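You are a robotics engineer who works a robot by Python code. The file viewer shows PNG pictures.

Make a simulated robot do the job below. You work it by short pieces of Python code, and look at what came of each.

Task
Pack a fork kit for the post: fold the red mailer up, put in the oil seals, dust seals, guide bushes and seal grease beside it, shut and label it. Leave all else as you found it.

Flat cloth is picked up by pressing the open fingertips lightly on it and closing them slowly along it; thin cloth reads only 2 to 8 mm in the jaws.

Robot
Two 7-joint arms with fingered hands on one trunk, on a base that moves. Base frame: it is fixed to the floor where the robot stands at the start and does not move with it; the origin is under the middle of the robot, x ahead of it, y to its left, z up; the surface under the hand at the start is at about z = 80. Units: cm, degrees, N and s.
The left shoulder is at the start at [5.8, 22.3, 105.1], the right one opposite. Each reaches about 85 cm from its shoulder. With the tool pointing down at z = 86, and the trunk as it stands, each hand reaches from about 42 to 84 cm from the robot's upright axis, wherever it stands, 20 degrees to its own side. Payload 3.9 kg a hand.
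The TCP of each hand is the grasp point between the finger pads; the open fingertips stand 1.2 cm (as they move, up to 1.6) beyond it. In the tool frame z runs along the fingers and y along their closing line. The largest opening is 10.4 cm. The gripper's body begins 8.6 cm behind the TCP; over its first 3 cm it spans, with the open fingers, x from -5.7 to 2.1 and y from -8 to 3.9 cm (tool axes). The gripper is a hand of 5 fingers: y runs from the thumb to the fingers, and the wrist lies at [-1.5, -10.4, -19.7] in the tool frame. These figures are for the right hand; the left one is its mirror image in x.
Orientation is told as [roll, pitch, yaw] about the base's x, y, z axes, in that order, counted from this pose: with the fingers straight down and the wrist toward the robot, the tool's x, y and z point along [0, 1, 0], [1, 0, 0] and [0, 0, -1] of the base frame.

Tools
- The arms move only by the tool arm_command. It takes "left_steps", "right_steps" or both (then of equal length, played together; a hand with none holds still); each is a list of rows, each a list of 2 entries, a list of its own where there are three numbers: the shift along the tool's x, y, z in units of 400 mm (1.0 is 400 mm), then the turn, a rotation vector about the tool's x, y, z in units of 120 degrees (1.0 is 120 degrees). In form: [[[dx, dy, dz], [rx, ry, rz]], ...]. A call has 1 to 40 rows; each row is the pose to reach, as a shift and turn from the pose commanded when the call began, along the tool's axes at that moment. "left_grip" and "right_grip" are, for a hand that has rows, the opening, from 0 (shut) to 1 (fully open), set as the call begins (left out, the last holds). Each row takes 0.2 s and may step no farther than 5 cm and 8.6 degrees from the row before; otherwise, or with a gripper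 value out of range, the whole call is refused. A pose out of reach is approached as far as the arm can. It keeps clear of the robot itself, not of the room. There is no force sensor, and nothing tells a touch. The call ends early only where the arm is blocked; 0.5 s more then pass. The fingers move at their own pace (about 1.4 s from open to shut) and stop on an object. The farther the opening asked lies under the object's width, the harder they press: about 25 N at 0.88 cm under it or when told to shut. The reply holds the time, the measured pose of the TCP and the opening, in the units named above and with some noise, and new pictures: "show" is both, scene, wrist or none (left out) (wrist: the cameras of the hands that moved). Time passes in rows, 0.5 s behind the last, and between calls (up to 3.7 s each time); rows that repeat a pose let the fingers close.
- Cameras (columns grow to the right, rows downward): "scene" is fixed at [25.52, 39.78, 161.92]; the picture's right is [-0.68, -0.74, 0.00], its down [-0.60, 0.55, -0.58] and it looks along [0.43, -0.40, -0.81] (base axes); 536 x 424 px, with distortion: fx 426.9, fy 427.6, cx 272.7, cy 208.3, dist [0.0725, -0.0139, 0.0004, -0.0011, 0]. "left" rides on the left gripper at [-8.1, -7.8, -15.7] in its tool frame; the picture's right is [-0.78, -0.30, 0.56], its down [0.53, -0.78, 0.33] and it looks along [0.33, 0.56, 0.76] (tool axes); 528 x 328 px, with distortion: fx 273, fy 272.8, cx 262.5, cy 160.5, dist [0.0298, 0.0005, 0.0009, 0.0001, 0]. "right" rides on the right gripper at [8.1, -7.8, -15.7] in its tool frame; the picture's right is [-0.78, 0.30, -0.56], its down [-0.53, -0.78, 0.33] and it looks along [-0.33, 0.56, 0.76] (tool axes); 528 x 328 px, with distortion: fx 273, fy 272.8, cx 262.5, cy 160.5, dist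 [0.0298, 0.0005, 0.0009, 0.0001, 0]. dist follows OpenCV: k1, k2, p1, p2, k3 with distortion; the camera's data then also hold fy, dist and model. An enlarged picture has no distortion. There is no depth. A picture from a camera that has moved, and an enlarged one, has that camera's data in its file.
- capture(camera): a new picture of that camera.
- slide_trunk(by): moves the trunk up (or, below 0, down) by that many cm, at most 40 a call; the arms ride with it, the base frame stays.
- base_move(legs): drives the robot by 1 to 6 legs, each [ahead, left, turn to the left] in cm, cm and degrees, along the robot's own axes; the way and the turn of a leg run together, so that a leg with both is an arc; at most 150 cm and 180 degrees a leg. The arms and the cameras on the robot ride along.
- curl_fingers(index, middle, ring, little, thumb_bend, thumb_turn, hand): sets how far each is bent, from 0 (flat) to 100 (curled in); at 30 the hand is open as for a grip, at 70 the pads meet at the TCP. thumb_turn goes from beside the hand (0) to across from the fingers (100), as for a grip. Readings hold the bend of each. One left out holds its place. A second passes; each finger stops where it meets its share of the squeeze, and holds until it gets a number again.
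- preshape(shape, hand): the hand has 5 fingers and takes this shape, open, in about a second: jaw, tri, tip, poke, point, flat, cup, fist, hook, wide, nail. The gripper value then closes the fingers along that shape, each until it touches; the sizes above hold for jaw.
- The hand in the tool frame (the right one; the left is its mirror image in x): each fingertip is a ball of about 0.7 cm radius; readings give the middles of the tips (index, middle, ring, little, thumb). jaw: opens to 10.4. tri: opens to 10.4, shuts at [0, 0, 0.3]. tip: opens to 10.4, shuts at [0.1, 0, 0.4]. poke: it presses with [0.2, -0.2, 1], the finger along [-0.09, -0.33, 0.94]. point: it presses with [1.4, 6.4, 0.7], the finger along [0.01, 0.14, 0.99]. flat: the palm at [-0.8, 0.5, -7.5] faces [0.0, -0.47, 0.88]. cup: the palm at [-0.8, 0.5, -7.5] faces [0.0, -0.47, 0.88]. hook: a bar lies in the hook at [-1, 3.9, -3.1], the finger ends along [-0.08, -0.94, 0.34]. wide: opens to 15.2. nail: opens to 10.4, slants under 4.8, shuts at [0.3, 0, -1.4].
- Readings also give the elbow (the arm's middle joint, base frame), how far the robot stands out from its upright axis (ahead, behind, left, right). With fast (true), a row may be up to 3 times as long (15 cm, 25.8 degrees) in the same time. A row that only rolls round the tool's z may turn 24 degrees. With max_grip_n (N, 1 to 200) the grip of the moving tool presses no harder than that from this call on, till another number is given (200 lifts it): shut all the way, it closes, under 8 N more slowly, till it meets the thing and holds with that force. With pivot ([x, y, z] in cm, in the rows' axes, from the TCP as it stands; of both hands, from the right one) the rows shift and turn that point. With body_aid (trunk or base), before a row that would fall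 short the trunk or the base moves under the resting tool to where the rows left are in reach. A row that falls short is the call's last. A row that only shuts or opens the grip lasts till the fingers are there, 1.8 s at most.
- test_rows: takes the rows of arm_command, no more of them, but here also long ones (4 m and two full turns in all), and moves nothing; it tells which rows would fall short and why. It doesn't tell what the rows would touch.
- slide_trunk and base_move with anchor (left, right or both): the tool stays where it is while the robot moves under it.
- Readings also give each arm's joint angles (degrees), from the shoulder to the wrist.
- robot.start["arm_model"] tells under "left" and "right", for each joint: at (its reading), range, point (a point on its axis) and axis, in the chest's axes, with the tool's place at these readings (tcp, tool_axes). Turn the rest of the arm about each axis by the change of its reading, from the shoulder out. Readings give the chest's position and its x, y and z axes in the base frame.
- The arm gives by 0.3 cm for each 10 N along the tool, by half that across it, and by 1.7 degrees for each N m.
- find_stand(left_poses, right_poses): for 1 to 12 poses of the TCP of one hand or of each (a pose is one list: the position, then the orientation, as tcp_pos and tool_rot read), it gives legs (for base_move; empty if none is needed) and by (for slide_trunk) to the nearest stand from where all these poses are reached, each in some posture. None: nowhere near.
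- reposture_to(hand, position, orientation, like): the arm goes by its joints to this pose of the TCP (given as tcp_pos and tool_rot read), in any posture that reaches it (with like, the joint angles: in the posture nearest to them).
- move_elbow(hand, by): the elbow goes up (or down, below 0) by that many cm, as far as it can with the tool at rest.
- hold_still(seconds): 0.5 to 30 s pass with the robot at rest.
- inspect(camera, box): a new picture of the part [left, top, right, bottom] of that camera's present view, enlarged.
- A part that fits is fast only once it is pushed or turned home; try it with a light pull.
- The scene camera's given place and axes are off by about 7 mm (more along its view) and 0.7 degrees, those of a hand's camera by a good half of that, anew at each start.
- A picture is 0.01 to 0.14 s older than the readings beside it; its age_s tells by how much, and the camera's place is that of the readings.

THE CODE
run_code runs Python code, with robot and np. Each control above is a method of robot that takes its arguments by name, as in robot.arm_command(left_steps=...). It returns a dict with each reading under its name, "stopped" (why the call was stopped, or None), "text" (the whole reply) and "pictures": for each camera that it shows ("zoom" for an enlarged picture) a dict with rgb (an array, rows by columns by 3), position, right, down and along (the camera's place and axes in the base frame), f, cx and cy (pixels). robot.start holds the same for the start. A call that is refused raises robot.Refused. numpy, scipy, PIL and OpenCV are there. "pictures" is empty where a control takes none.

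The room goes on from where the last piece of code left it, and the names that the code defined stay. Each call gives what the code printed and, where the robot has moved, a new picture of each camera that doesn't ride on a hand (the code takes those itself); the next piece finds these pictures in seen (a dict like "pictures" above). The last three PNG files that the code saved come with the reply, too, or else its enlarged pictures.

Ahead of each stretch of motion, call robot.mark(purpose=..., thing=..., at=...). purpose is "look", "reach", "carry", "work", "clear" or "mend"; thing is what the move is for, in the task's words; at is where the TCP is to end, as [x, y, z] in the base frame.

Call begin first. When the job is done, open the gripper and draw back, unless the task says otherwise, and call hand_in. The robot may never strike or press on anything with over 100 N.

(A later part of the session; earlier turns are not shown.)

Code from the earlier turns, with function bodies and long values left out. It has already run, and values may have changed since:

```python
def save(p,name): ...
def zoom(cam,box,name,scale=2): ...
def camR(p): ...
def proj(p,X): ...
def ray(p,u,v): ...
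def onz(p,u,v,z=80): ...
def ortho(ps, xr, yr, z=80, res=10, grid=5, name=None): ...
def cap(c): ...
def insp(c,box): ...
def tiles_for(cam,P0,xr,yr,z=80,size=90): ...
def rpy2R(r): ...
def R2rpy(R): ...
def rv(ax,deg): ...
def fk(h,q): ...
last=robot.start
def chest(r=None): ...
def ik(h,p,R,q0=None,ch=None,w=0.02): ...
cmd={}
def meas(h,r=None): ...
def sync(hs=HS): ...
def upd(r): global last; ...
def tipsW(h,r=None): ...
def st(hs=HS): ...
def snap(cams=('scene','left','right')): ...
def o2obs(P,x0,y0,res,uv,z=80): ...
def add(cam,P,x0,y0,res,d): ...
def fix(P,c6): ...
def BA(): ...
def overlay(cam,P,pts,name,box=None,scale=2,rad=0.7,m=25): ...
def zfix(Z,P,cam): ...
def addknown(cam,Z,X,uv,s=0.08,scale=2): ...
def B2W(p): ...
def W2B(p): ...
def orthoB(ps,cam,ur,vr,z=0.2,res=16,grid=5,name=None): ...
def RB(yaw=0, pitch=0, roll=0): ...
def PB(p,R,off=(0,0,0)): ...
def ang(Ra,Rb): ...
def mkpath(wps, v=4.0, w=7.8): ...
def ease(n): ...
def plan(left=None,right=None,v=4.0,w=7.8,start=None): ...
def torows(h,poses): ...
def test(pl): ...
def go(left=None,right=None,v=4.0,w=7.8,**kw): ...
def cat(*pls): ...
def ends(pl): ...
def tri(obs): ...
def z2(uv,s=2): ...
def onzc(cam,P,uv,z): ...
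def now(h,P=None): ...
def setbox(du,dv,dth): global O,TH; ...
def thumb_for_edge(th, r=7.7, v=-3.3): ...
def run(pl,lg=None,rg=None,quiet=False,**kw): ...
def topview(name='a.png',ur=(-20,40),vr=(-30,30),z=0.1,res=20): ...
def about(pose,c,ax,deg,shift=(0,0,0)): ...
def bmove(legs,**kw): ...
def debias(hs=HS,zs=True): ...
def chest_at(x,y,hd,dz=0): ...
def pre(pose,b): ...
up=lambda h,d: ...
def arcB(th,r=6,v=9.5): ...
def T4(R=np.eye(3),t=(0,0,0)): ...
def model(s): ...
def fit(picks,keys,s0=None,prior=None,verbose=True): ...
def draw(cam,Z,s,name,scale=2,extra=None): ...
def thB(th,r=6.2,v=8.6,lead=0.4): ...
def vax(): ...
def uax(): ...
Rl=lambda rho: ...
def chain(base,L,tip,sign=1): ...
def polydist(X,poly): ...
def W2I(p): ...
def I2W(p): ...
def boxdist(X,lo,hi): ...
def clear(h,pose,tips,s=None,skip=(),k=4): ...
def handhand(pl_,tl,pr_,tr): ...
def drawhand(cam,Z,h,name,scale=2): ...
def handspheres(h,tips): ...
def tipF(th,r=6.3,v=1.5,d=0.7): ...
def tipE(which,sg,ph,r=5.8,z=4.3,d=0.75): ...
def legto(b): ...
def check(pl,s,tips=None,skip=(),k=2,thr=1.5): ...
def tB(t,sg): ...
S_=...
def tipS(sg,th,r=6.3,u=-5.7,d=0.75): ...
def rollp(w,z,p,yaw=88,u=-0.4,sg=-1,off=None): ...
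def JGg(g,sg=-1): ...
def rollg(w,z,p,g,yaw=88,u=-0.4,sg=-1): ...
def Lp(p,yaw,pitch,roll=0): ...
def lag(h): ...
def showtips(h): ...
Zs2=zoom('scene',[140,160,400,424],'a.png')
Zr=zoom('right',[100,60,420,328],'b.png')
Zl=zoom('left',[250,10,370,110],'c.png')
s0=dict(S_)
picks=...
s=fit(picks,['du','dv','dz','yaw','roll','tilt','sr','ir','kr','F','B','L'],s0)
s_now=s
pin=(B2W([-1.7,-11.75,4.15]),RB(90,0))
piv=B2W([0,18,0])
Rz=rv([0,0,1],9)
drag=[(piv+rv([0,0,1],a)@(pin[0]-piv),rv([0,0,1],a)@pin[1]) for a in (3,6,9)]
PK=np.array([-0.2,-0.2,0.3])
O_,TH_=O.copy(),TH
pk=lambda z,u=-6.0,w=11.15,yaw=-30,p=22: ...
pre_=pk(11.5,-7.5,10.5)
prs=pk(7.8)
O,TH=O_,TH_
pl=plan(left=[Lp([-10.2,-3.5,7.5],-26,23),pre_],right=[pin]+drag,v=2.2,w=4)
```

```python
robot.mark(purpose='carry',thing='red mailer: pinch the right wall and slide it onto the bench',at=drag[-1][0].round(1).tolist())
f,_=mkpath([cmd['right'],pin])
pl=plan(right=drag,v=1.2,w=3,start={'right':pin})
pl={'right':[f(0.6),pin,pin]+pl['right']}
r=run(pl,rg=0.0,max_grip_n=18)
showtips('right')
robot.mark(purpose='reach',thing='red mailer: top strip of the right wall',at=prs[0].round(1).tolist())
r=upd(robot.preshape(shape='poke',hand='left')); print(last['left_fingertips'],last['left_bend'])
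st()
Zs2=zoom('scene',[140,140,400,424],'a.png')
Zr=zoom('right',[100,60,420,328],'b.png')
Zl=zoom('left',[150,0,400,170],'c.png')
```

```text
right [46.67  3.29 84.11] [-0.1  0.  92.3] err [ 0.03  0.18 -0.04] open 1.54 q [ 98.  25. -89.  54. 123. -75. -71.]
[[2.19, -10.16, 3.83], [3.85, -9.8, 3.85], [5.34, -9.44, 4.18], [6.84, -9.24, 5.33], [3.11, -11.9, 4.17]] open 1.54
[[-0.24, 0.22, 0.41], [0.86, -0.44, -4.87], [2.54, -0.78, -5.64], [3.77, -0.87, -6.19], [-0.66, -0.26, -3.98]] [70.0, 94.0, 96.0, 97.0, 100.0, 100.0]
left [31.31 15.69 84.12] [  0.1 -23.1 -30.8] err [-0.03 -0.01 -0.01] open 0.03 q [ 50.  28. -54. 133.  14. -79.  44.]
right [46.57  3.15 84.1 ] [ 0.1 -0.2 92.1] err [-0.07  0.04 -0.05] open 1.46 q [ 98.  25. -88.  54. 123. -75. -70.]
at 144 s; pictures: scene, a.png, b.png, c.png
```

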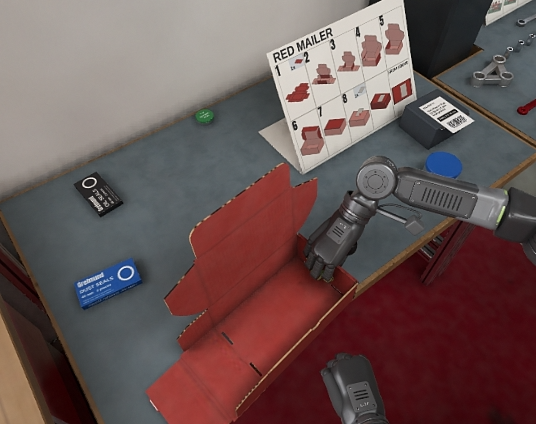

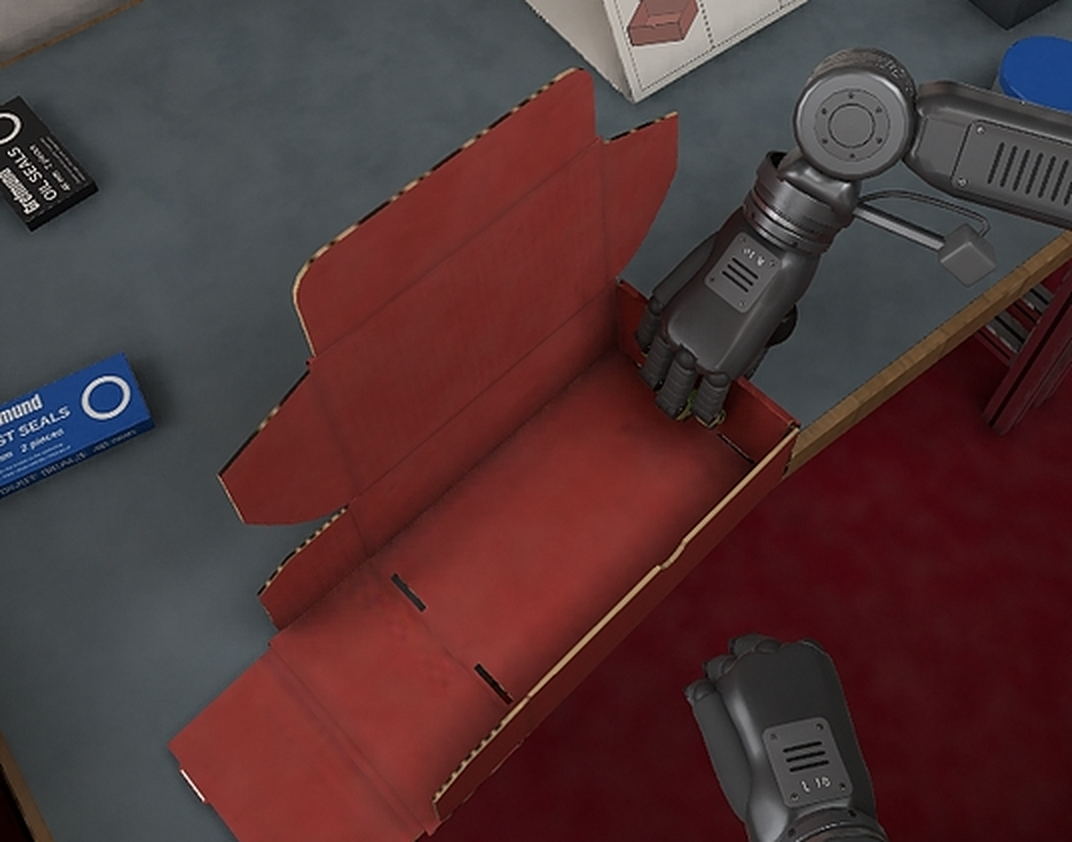

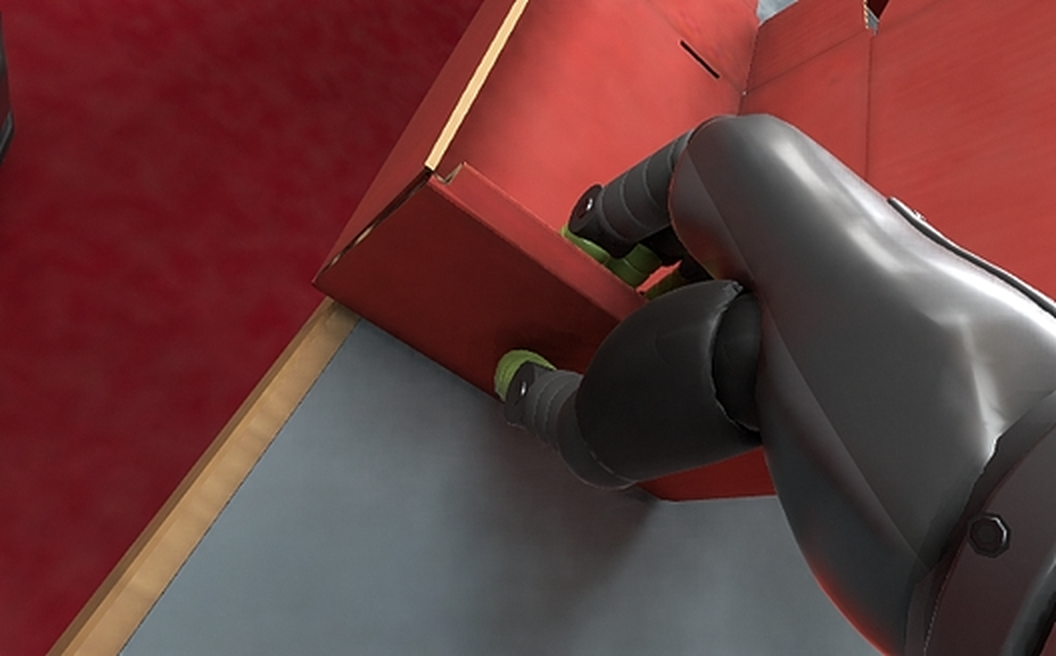

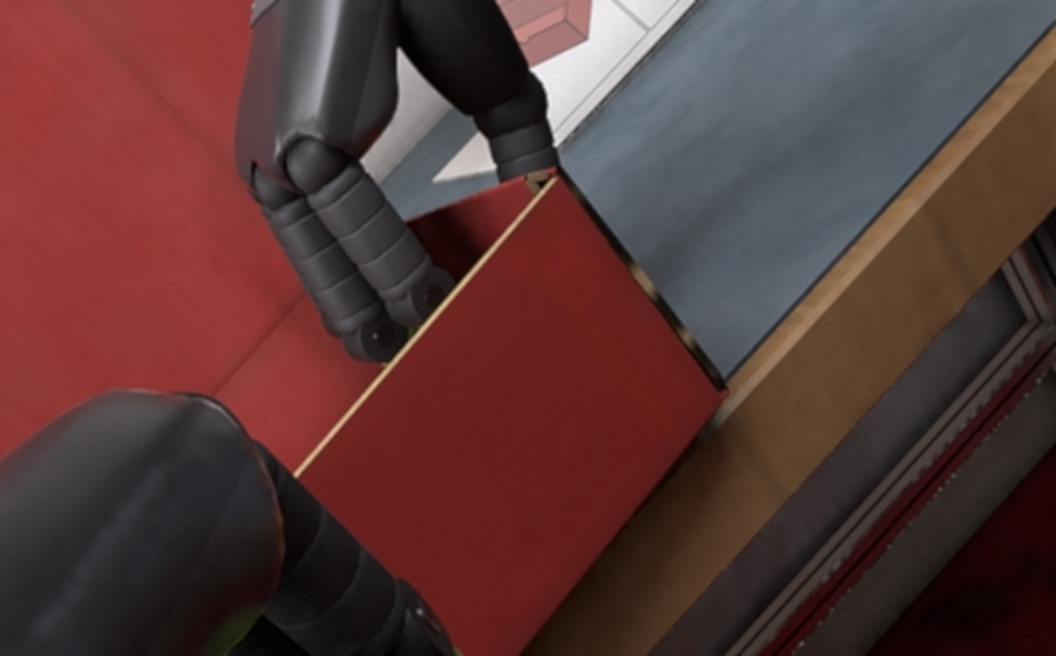

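```python
O=piv+Rz@(O_-piv); TH=TH_+9
s0=dict(S_); s0.update(sr=90,ir=180,F=89,kr=-16,B=85,L=2.8)
picks=[('scene',Zs2,{('wl',6):(219,476),('wr',6):(678,113),('il',2):(169,747),('slotBl',0):(408,592),('slotFl',0):(493,683),('eBl',3):(259,597),('sr',1):(800,426),('F',3):(794,431),('sr',0):(783,478),('eFl',3):(433,803),('sr',2):(622,279)}),
('right',Zr,{('ir',0):(466,164),('sr',1):(432,178),('sr',0):(313,284),('sr',3):(666,501),('F',3):(430,166),('slotBl',0):(700,59)}),
('left',Zl,{('ir',0):(527,177),('sr',1):(560,169),('F',3):(553,179),('sr',0):(728,392)})]
s=fit(picks,['du','dv','yaw','roll','tilt','sr','kr','F','B','L'],s0)
draw('scene',Zs2,s,'a.png'); draw('right',Zr,s,'b.png'); draw('left',Zl,s,'c.png'); s_now=s
print(W2B(tri([('right',Zr,z2((466,164))),('left',Zl,z2((527,177)))])[0]) if isinstance(tri([('right',Zr,z2((466,164))),('left',Zl,z2((527,177)))]),tuple) else W2B(tri([('right',Zr,z2((466,164))),('left',Zl,z2((527,177)))])))
showtips('right')
```

```text
{'du': 0.06, 'dv': 0.45, 'yaw': -0.7, 'roll': -0.46, 'tilt': -1.9, 'sr': 89.83, 'kr': -34.49, 'F': 88.49, 'B': 85.46, 'L': 1.58} rms 0.117 max 0.56
[ -7.23 -10.78   8.69]
[[-2.38, -10.39, 3.84], [-0.65, -10.35, 3.88], [0.97, -10.27, 4.07], [2.44, -10.28, 5.43], [-1.82, -12.3, 3.99]] open 1.46
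at 144 s; pictures: a.png, b.png, c.png
```

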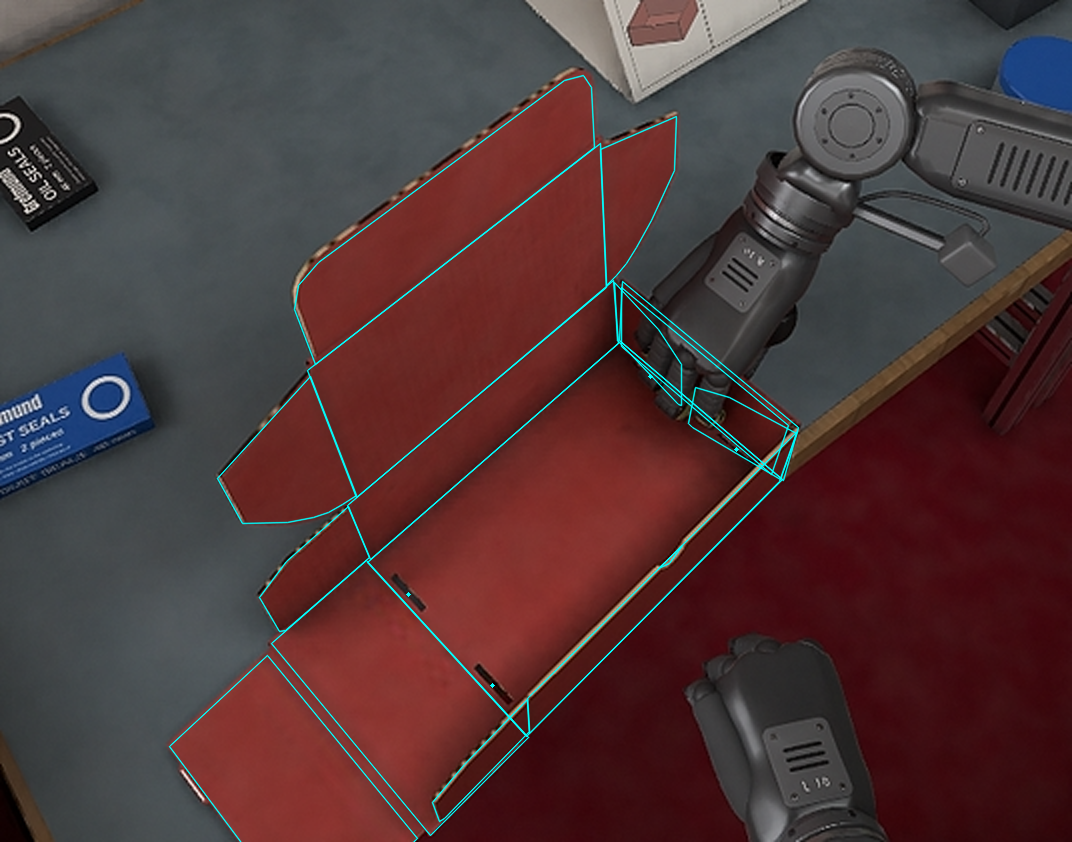

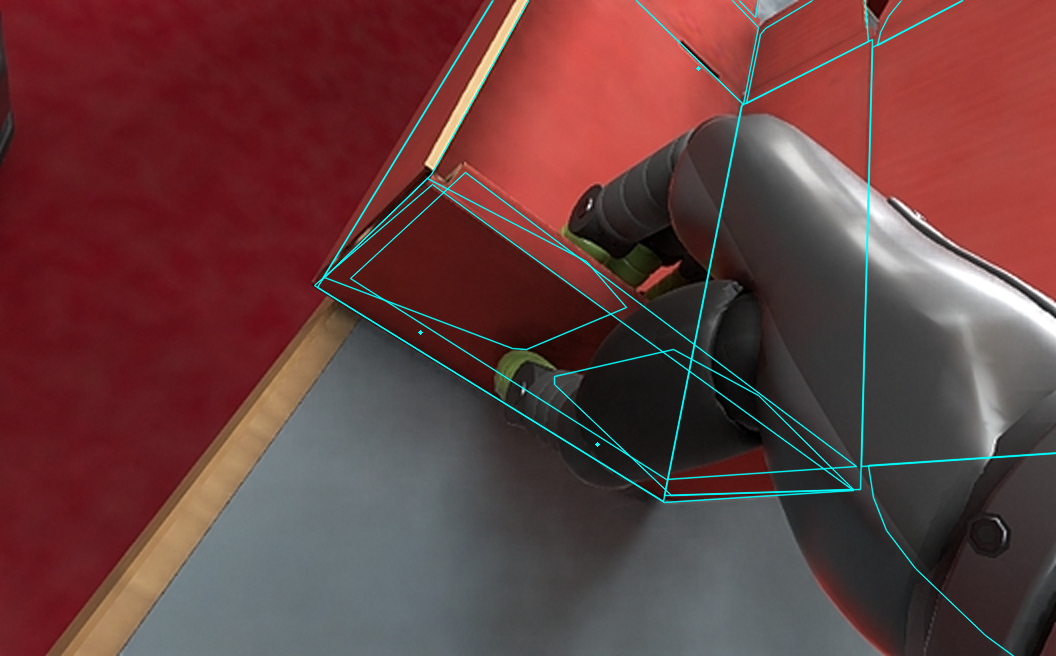

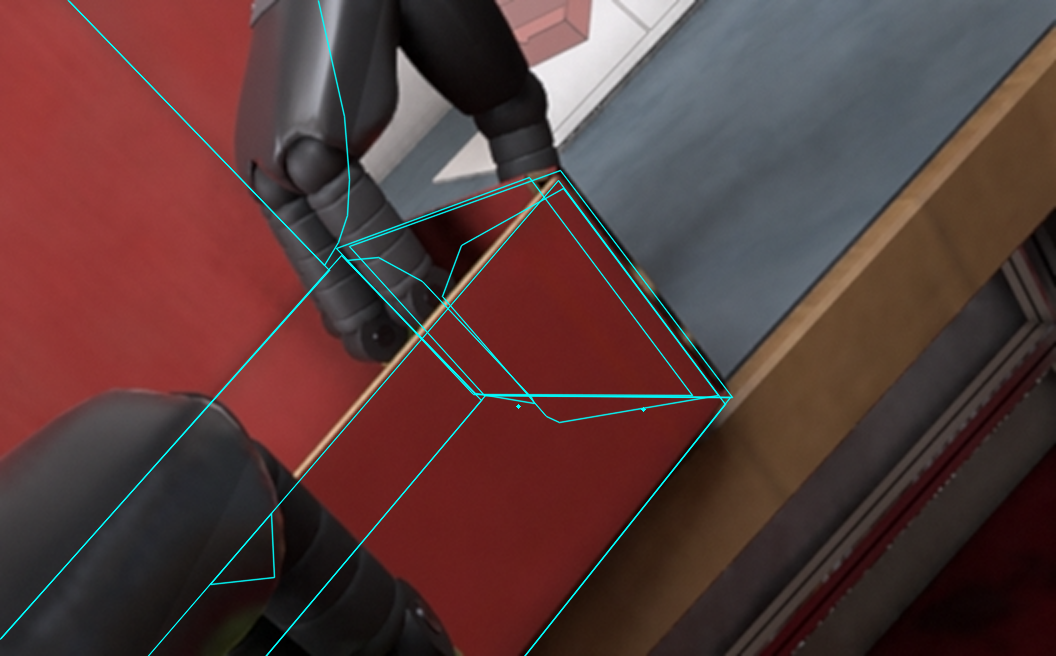

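```python
setbox(s_now['du']-0.05,s_now['dv'],s_now['yaw'])
for k in ['sr','F','B','L']: S_[k]=s_now[k]
S_.update(ir=180,kr=-17)
PK=np.array(last['left_fingertips'][0]); PK=np.array([-0.22,0.1,0.38])
for yaw in (-20,-10,0,10):
  for p in (22,30):
    for u in (-6.2,):
        pose=PB([u,-11.2,8.7],RB(yaw,p),PK)
        print(yaw,p,u,handhand(pose,last['left_fingertips'],cmd['right'],last['right_fingertips']), robot.test_rows(left_steps=torows('left',[pose]))['text'][:60].replace('\n',' '))
```

```text
box [47.9  15.37 80.  ] 1.4407474046462114
-20 22 -6.2 ('index1', 'palm', 0.1) every row is in reach left fingertips at the last pose, as n
-20 30 -6.2 ('index1', 'palm', 0.6) every row is in reach left fingertips at the last pose, as n
-10 22 -6.2 ('index1', 'palm', 0.0) every row is in reach left fingertips at the last pose, as n
-10 30 -6.2 ('index1', 'palm', 0.6) every row is in reach left fingertips at the last pose, as n
0 22 -6.2 ('index1', 'palm', 0.0) every row is in reach left fingertips at the last pose, as n
0 30 -6.2 ('index1', 'palm', 0.6) every row is in reach left fingertips at the last pose, as n
10 22 -6.2 ('index1', 'palm', 0.1) every row is in reach left fingertips at the last pose, as n
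10 30 -6.2 ('index1', 'palm', 0.6) every row is in reach left fingertips at the last pose, as n
at 144 s; pictures: scene
```

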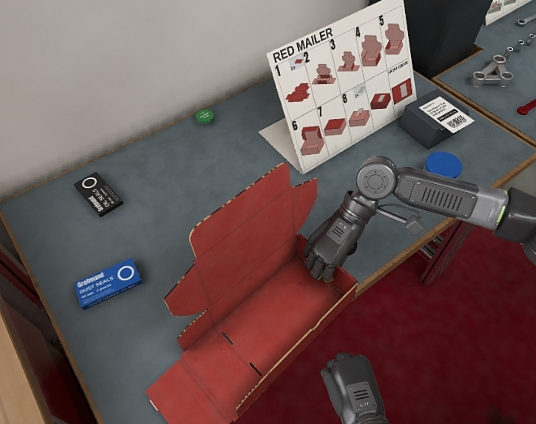

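```python
pk=lambda z,u=-6.3,w=11.2,yaw=-10,p=34: PB([u,-w,z],RB(yaw,p),PK)
wl=[pk(10.2,-12.5,6.0,-22,29),pk(11.0,-8.0,10.4,-13,33),pk(9.9)]
pl=plan(left=wl,v=3.0,w=6)
print(len(pl['left']),test(pl)['text'][:30]); check(pl,S_,thr=1.0)
robot.mark(purpose='reach',thing='red mailer: top strip of the right wall',at=wl[-1][0].round(1).tolist())
r=run(pl); showtips('left'); print(last['left_fingertips'][0])
Zr=zoom('right',[150,60,330,200],'b.png')
Zl=zoom('left',[200,60,380,200],'c.png')
Zs=zoom('scene',[310,250,390,320],'a.png')
```

```text
every row is in reach
left fingertips at the last pose, as now bent (base frame): [[41.8, 4.0, 90.2], [38.5, 5.6, 94.1], [38.1, 7.3, 94.6], [37.8, 8.7, 95.0], [38.9, 3.9, 93.5]]
7 every row is in reach
left fin
5 [('index2', 'palm', 2.0)]
6 [('index2', 'palm', 1.0)]
left [41.5   4.22 90.23] [  0.1 -34.   -9.3] err [-0.13 -0.05  0.07] open 0.03 q [ 63.  -1. -63. 102. -12. -89.  58.]
[[-6.55, -11.3, 10.03], [-9.39, -9.6, 13.94], [-9.91, -7.71, 14.5], [-10.05, -6.48, 14.95], [-9.26, -11.15, 13.45]] open 0.03
[-0.29, 0.04, 0.27]
at 146 s; pictures: scene, b.png, c.png, a.png
```

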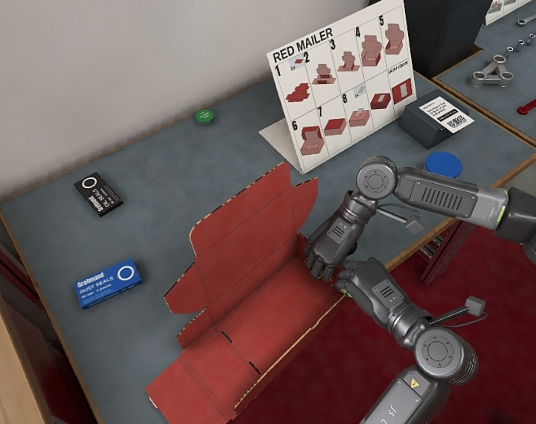

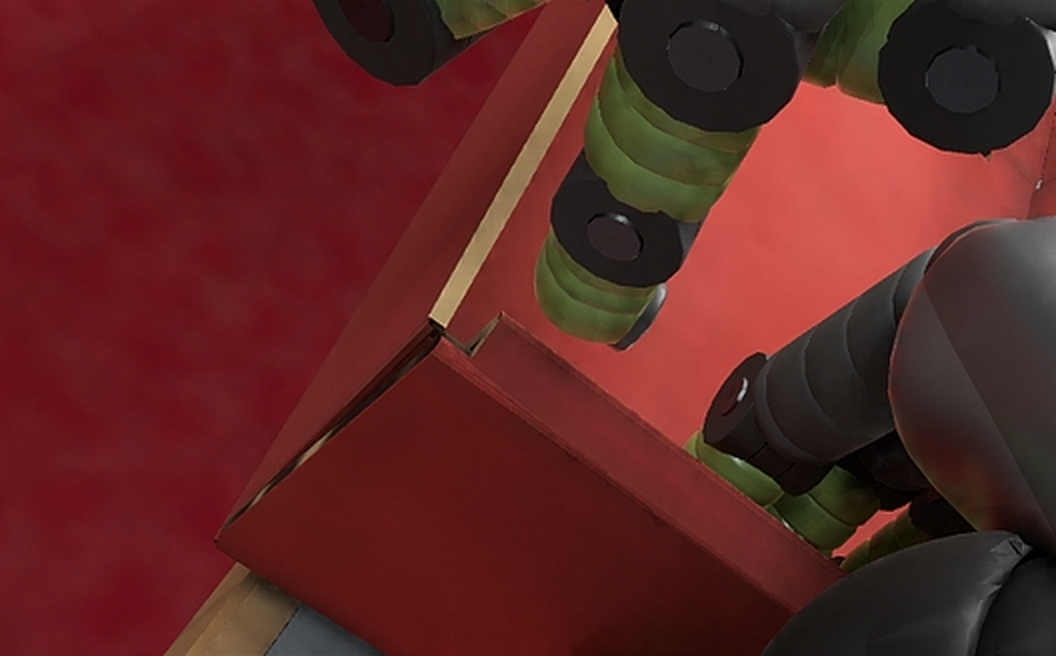

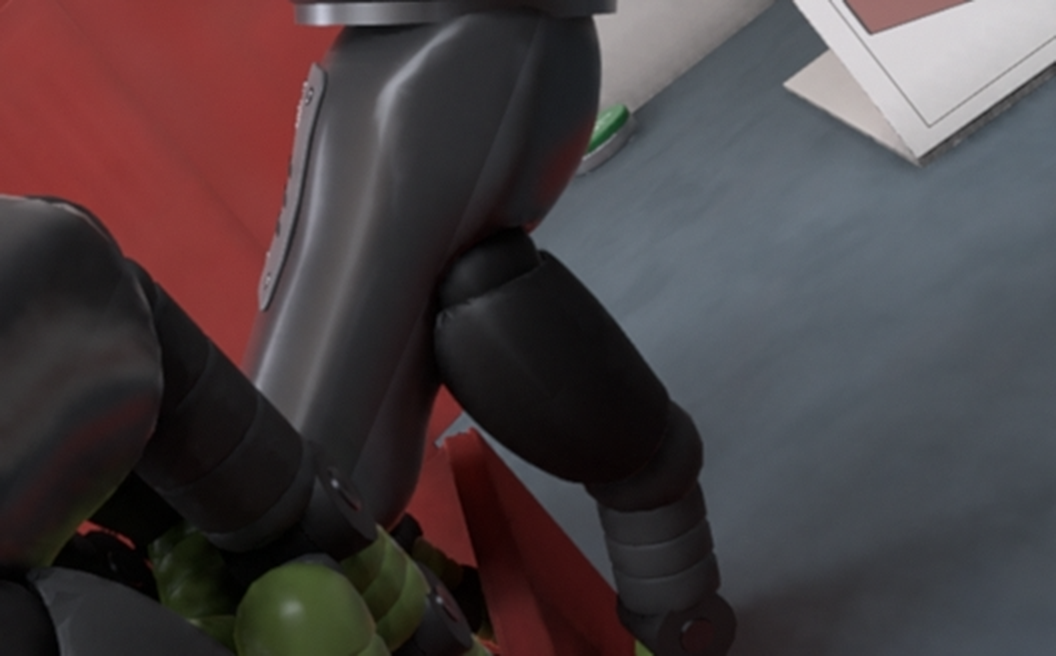

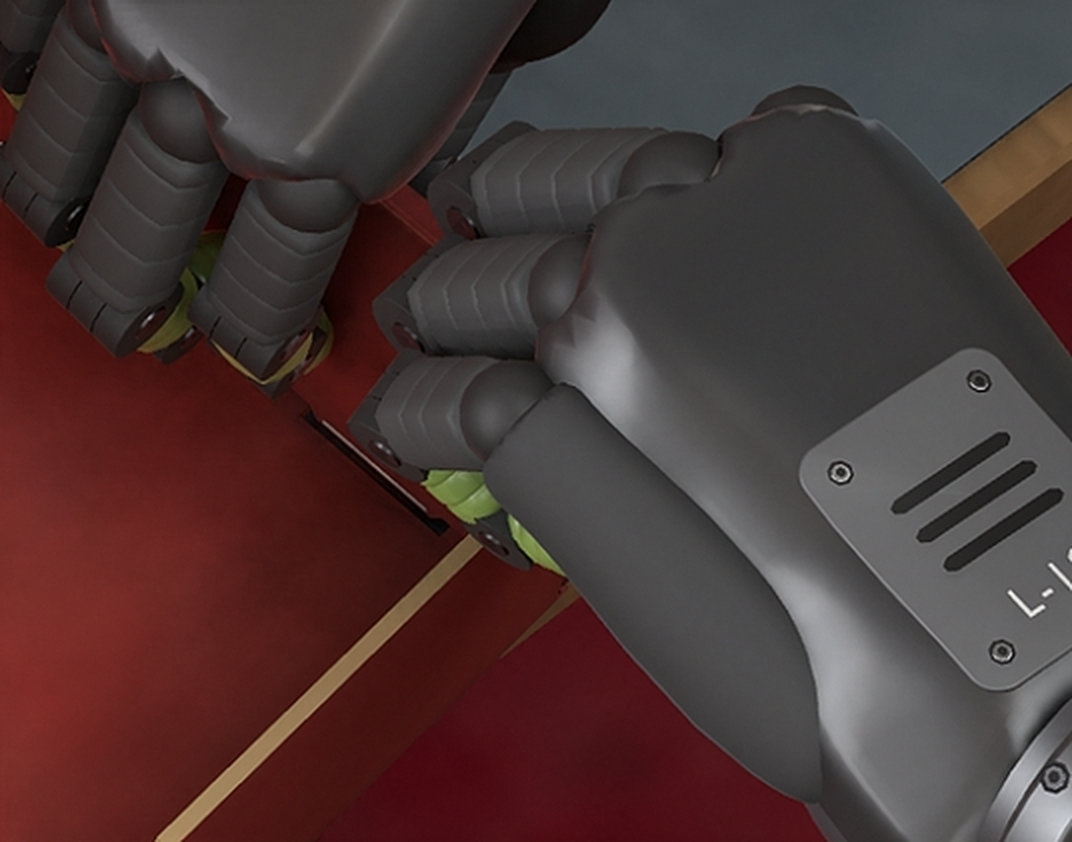

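```python
Zl=zoom('left',[240,150,360,240],'c.png')
tp=tipsW('left')[0]
ex=np.array([tp-[0,0,d] for d in (0,0.7,1.4,1.9)])
draw('left',Zl,S_,'c.png',extra=ex); draw('right',Zr,S_,'b.png',extra=ex)
```

```text
at 146 s; pictures: c.png, b.png
```

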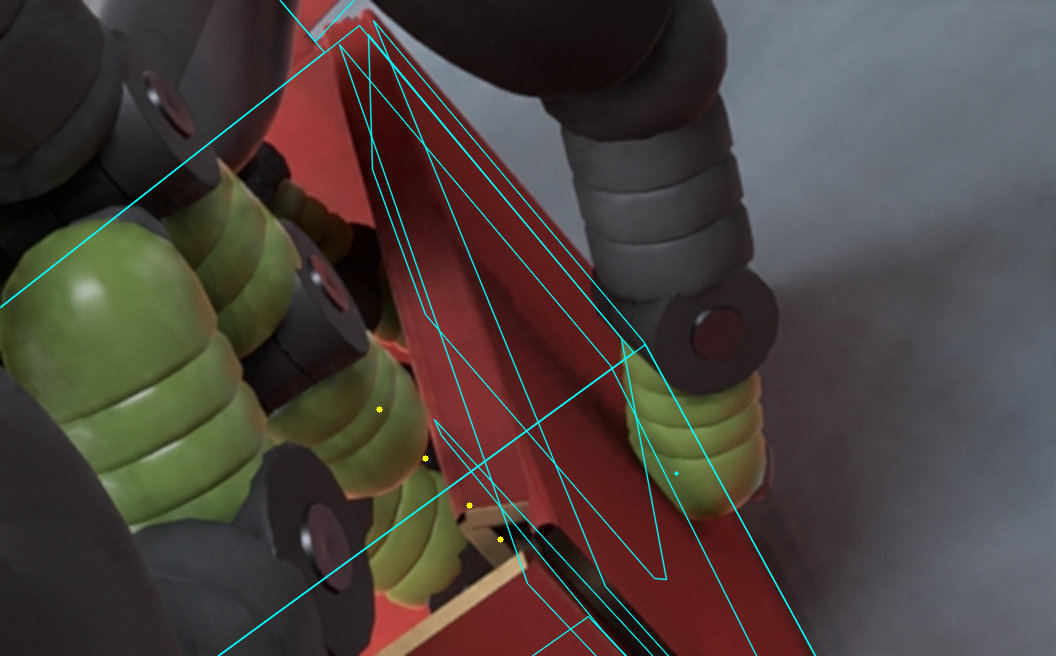

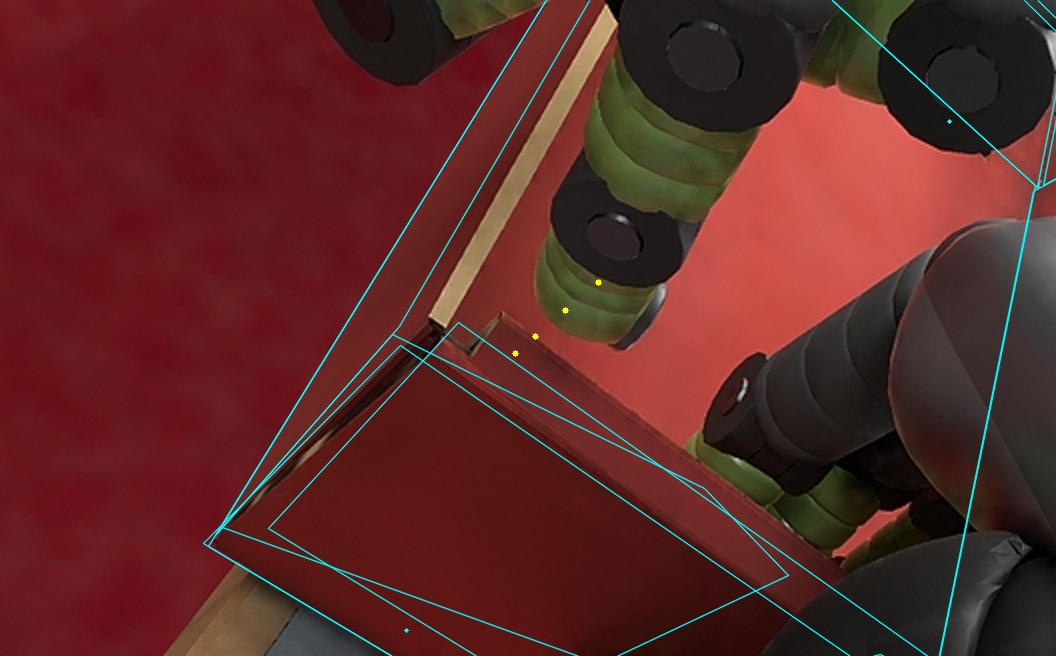

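```python
p0,R0=cmd['right']; pl0,Rl0=cmd['left']
def pk2(z): return PB([-5.8,-11.15,z],RB(-10,34),PK)
robot.mark(purpose='work',thing='red mailer: press the right wall home into its slots',at=pk2(7.9)[0].round(1).tolist())
L=[pk2(9.55),pk2(9.0),pk2(8.5),pk2(8.1),pk2(7.9)]
Rr=[(p0+[0,0,-d],R0) for d in (0,0.1,0.3,0.45,0.5)]
r=run({'left':L,'right':Rr},rg=0.0,max_grip_n=13)
showtips('left'); showtips('right'); print(last['left_fingertips'][0])
Zr=zoom('right',[150,60,330,200],'b.png')
Zl=zoom('left',[240,150,360,240],'c.png')
Zs=zoom('scene',[315,262,355,294],'a.png')
```

```text
left [41.79  4.24 88.76] [  0.1 -34.8  -9.3] err [-0.33 -0.09  0.6 ] open 0.03 q [ 62.  -0. -63. 101. -14. -86.  59.]
right [46.58  3.09 83.81] [-0.1 -0.2 92.1] err [-0.06 -0.02  0.16] open 1.19 q [ 97.  25. -88.  53. 123. -75. -71.]
[[-6.26, -11.27, 8.64], [-9.15, -9.58, 12.43], [-9.68, -7.69, 12.98], [-9.82, -6.46, 13.42], [-9.02, -11.13, 11.94]] open 0.03
[[-2.28, -11.01, 3.54], [-0.48, -10.92, 3.68], [1.13, -10.99, 3.93], [2.59, -10.84, 5.16], [-1.65, -12.9, 3.62]] open 1.19
[-0.27, 0.08, 0.2]
at 147 s; pictures: scene, b.png, c.png, a.png
```

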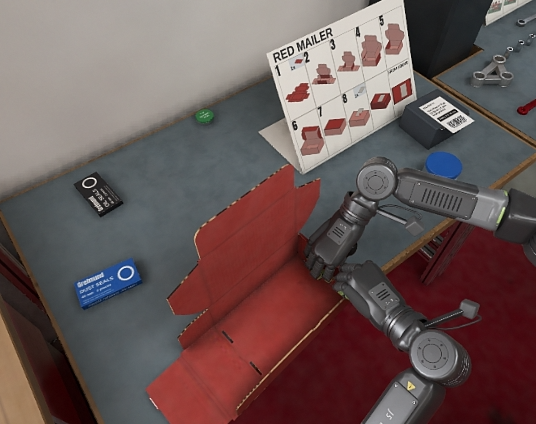

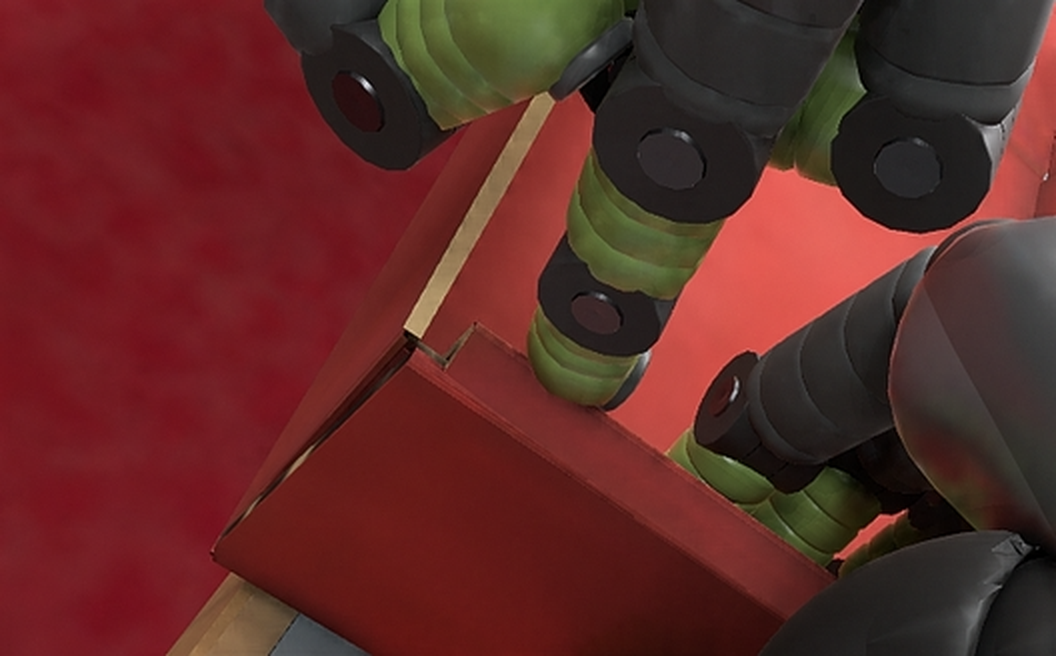

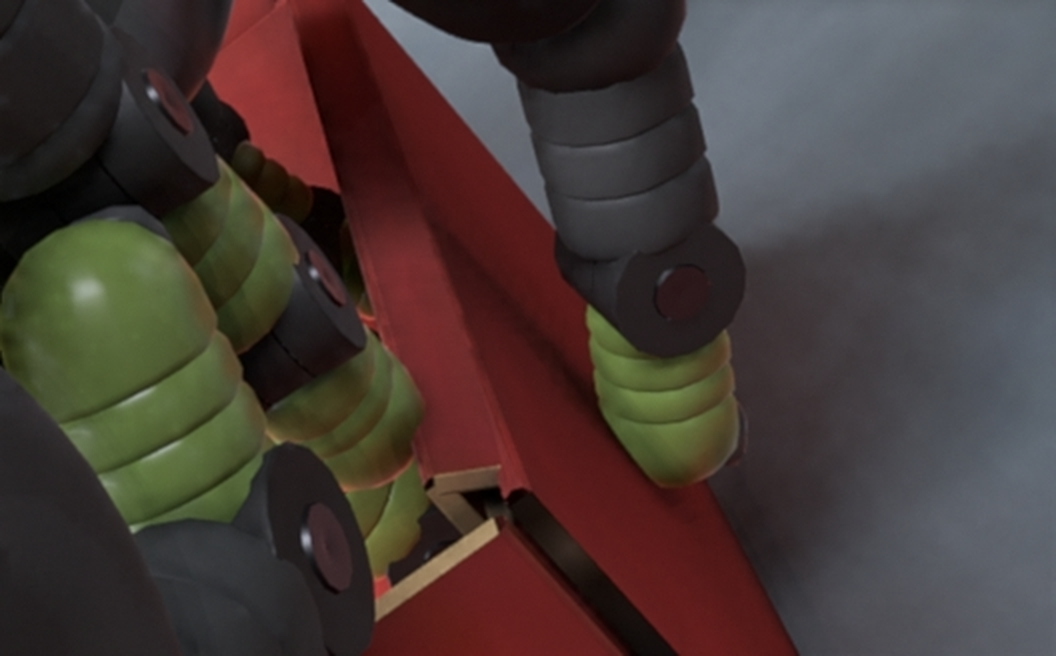

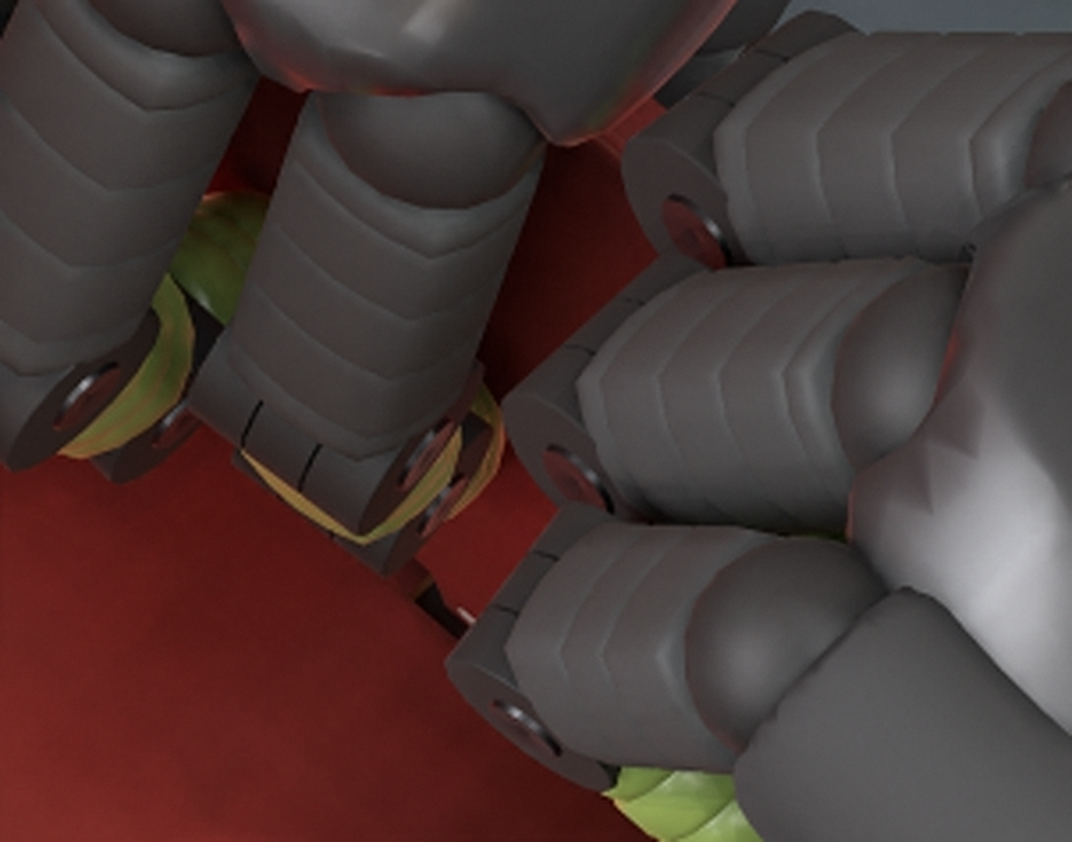

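```python
Zl_a,Zr_a,Zs_a=Zl,Zr,Zs
pl0,Rl0=cmd['left']
d=uax()*0.22+np.array([0,0,-0.75])
r=run({'left':[(pl0+d*0.5,Rl0),(pl0+d,Rl0),(pl0+d,Rl0)]})
st(); showtips('left'); showtips('right'); print(last['left_fingertips'][0])
Zr=zoom('right',[150,60,330,200],'b.png')
Zl=zoom('left',[240,150,360,240],'c.png')
Zs=zoom('scene',[290,235,350,285],'a.png')
```

```text
left [41.72  4.15 88.87] [ -0.5 -35.4  -9.1] err [-0.62 -0.19  1.46] open 0.03 q [ 61.   0. -63. 101. -15. -85.  60.]
left [41.72  4.15 88.87] [ -0.5 -35.4  -9.1] err [-0.62 -0.19  1.46] open 0.03 q [ 61.   0. -63. 101. -15. -85.  60.]
right [46.55  3.12 83.8 ] [ 0.  -0.2 92.1] err [-0.09  0.01  0.15] open 1.09 q [ 97.  25. -88.  53. 123. -75. -71.]
[[-6.33, -11.36, 8.76], [-9.25, -9.62, 12.5], [-9.78, -7.72, 13.02], [-9.93, -6.49, 13.46], [-9.12, -11.18, 12.03]] open 0.03
[[-2.31, -10.98, 3.53], [-0.53, -11.05, 3.61], [1.1, -10.96, 3.91], [2.57, -10.81, 5.14], [-1.66, -12.97, 3.62]] open 1.09
[-0.27, 0.08, 0.2]
at 148 s; pictures: scene, b.png, c.png, a.png
```

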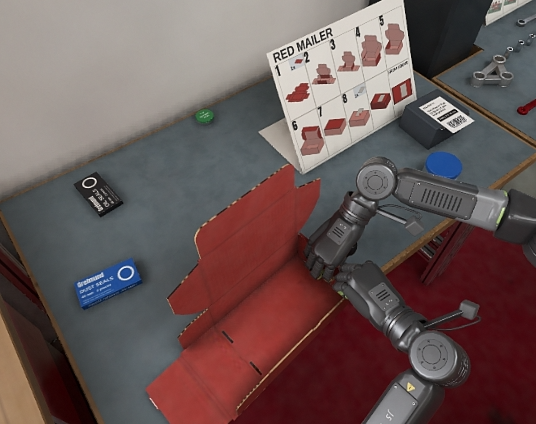

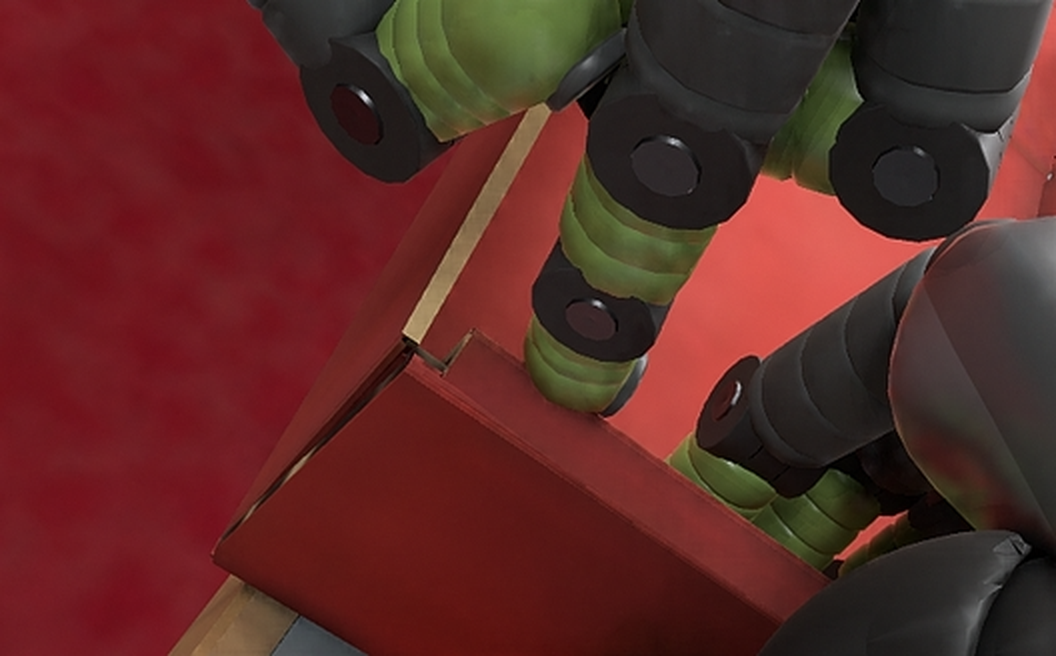

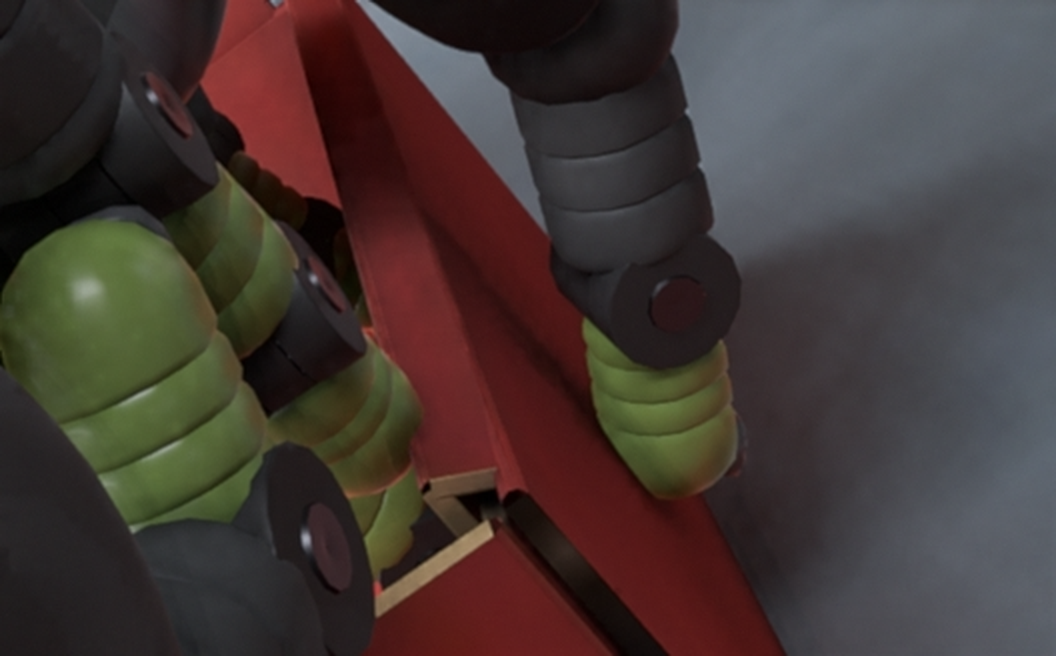

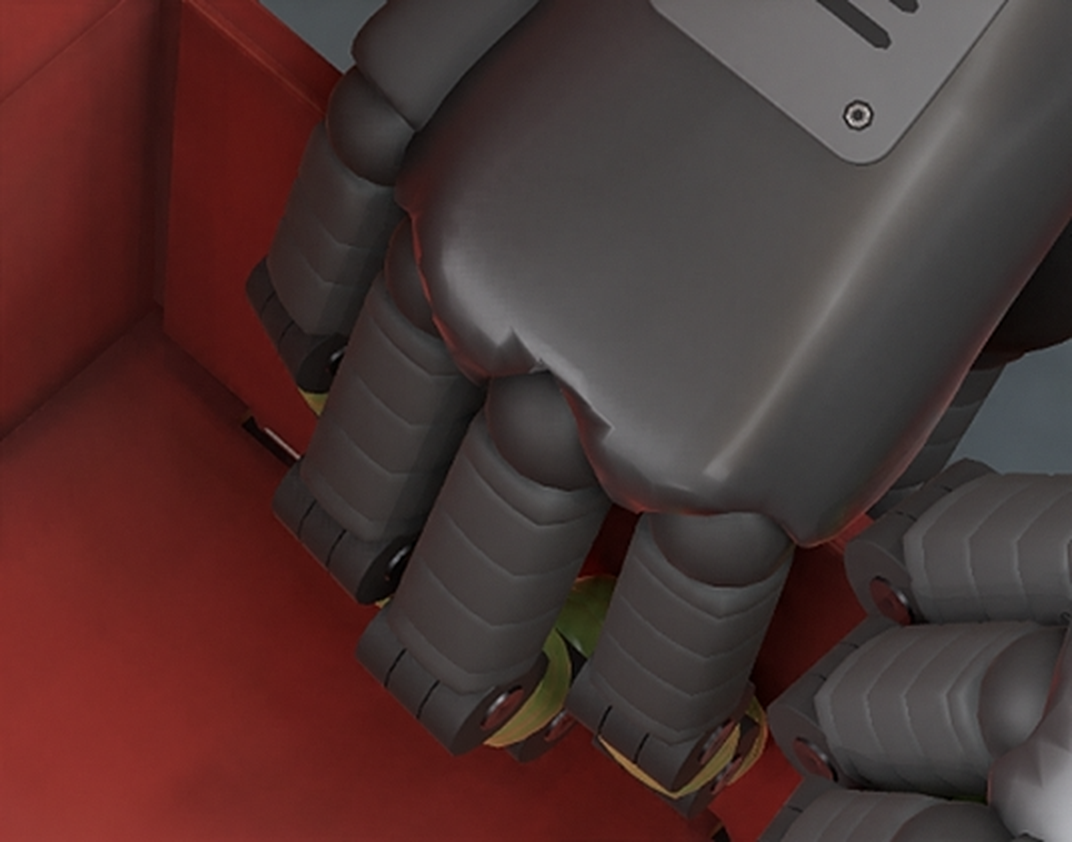

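```python
Z1=zoom('scene',[375,10,420,70],'a.png')
Z2=zoom('scene',[138,380,178,416],'b.png')
Z3=zoom('scene',[212,322,272,382],'c.png')
```

```text
at 148 s; pictures: a.png, b.png, c.png
```

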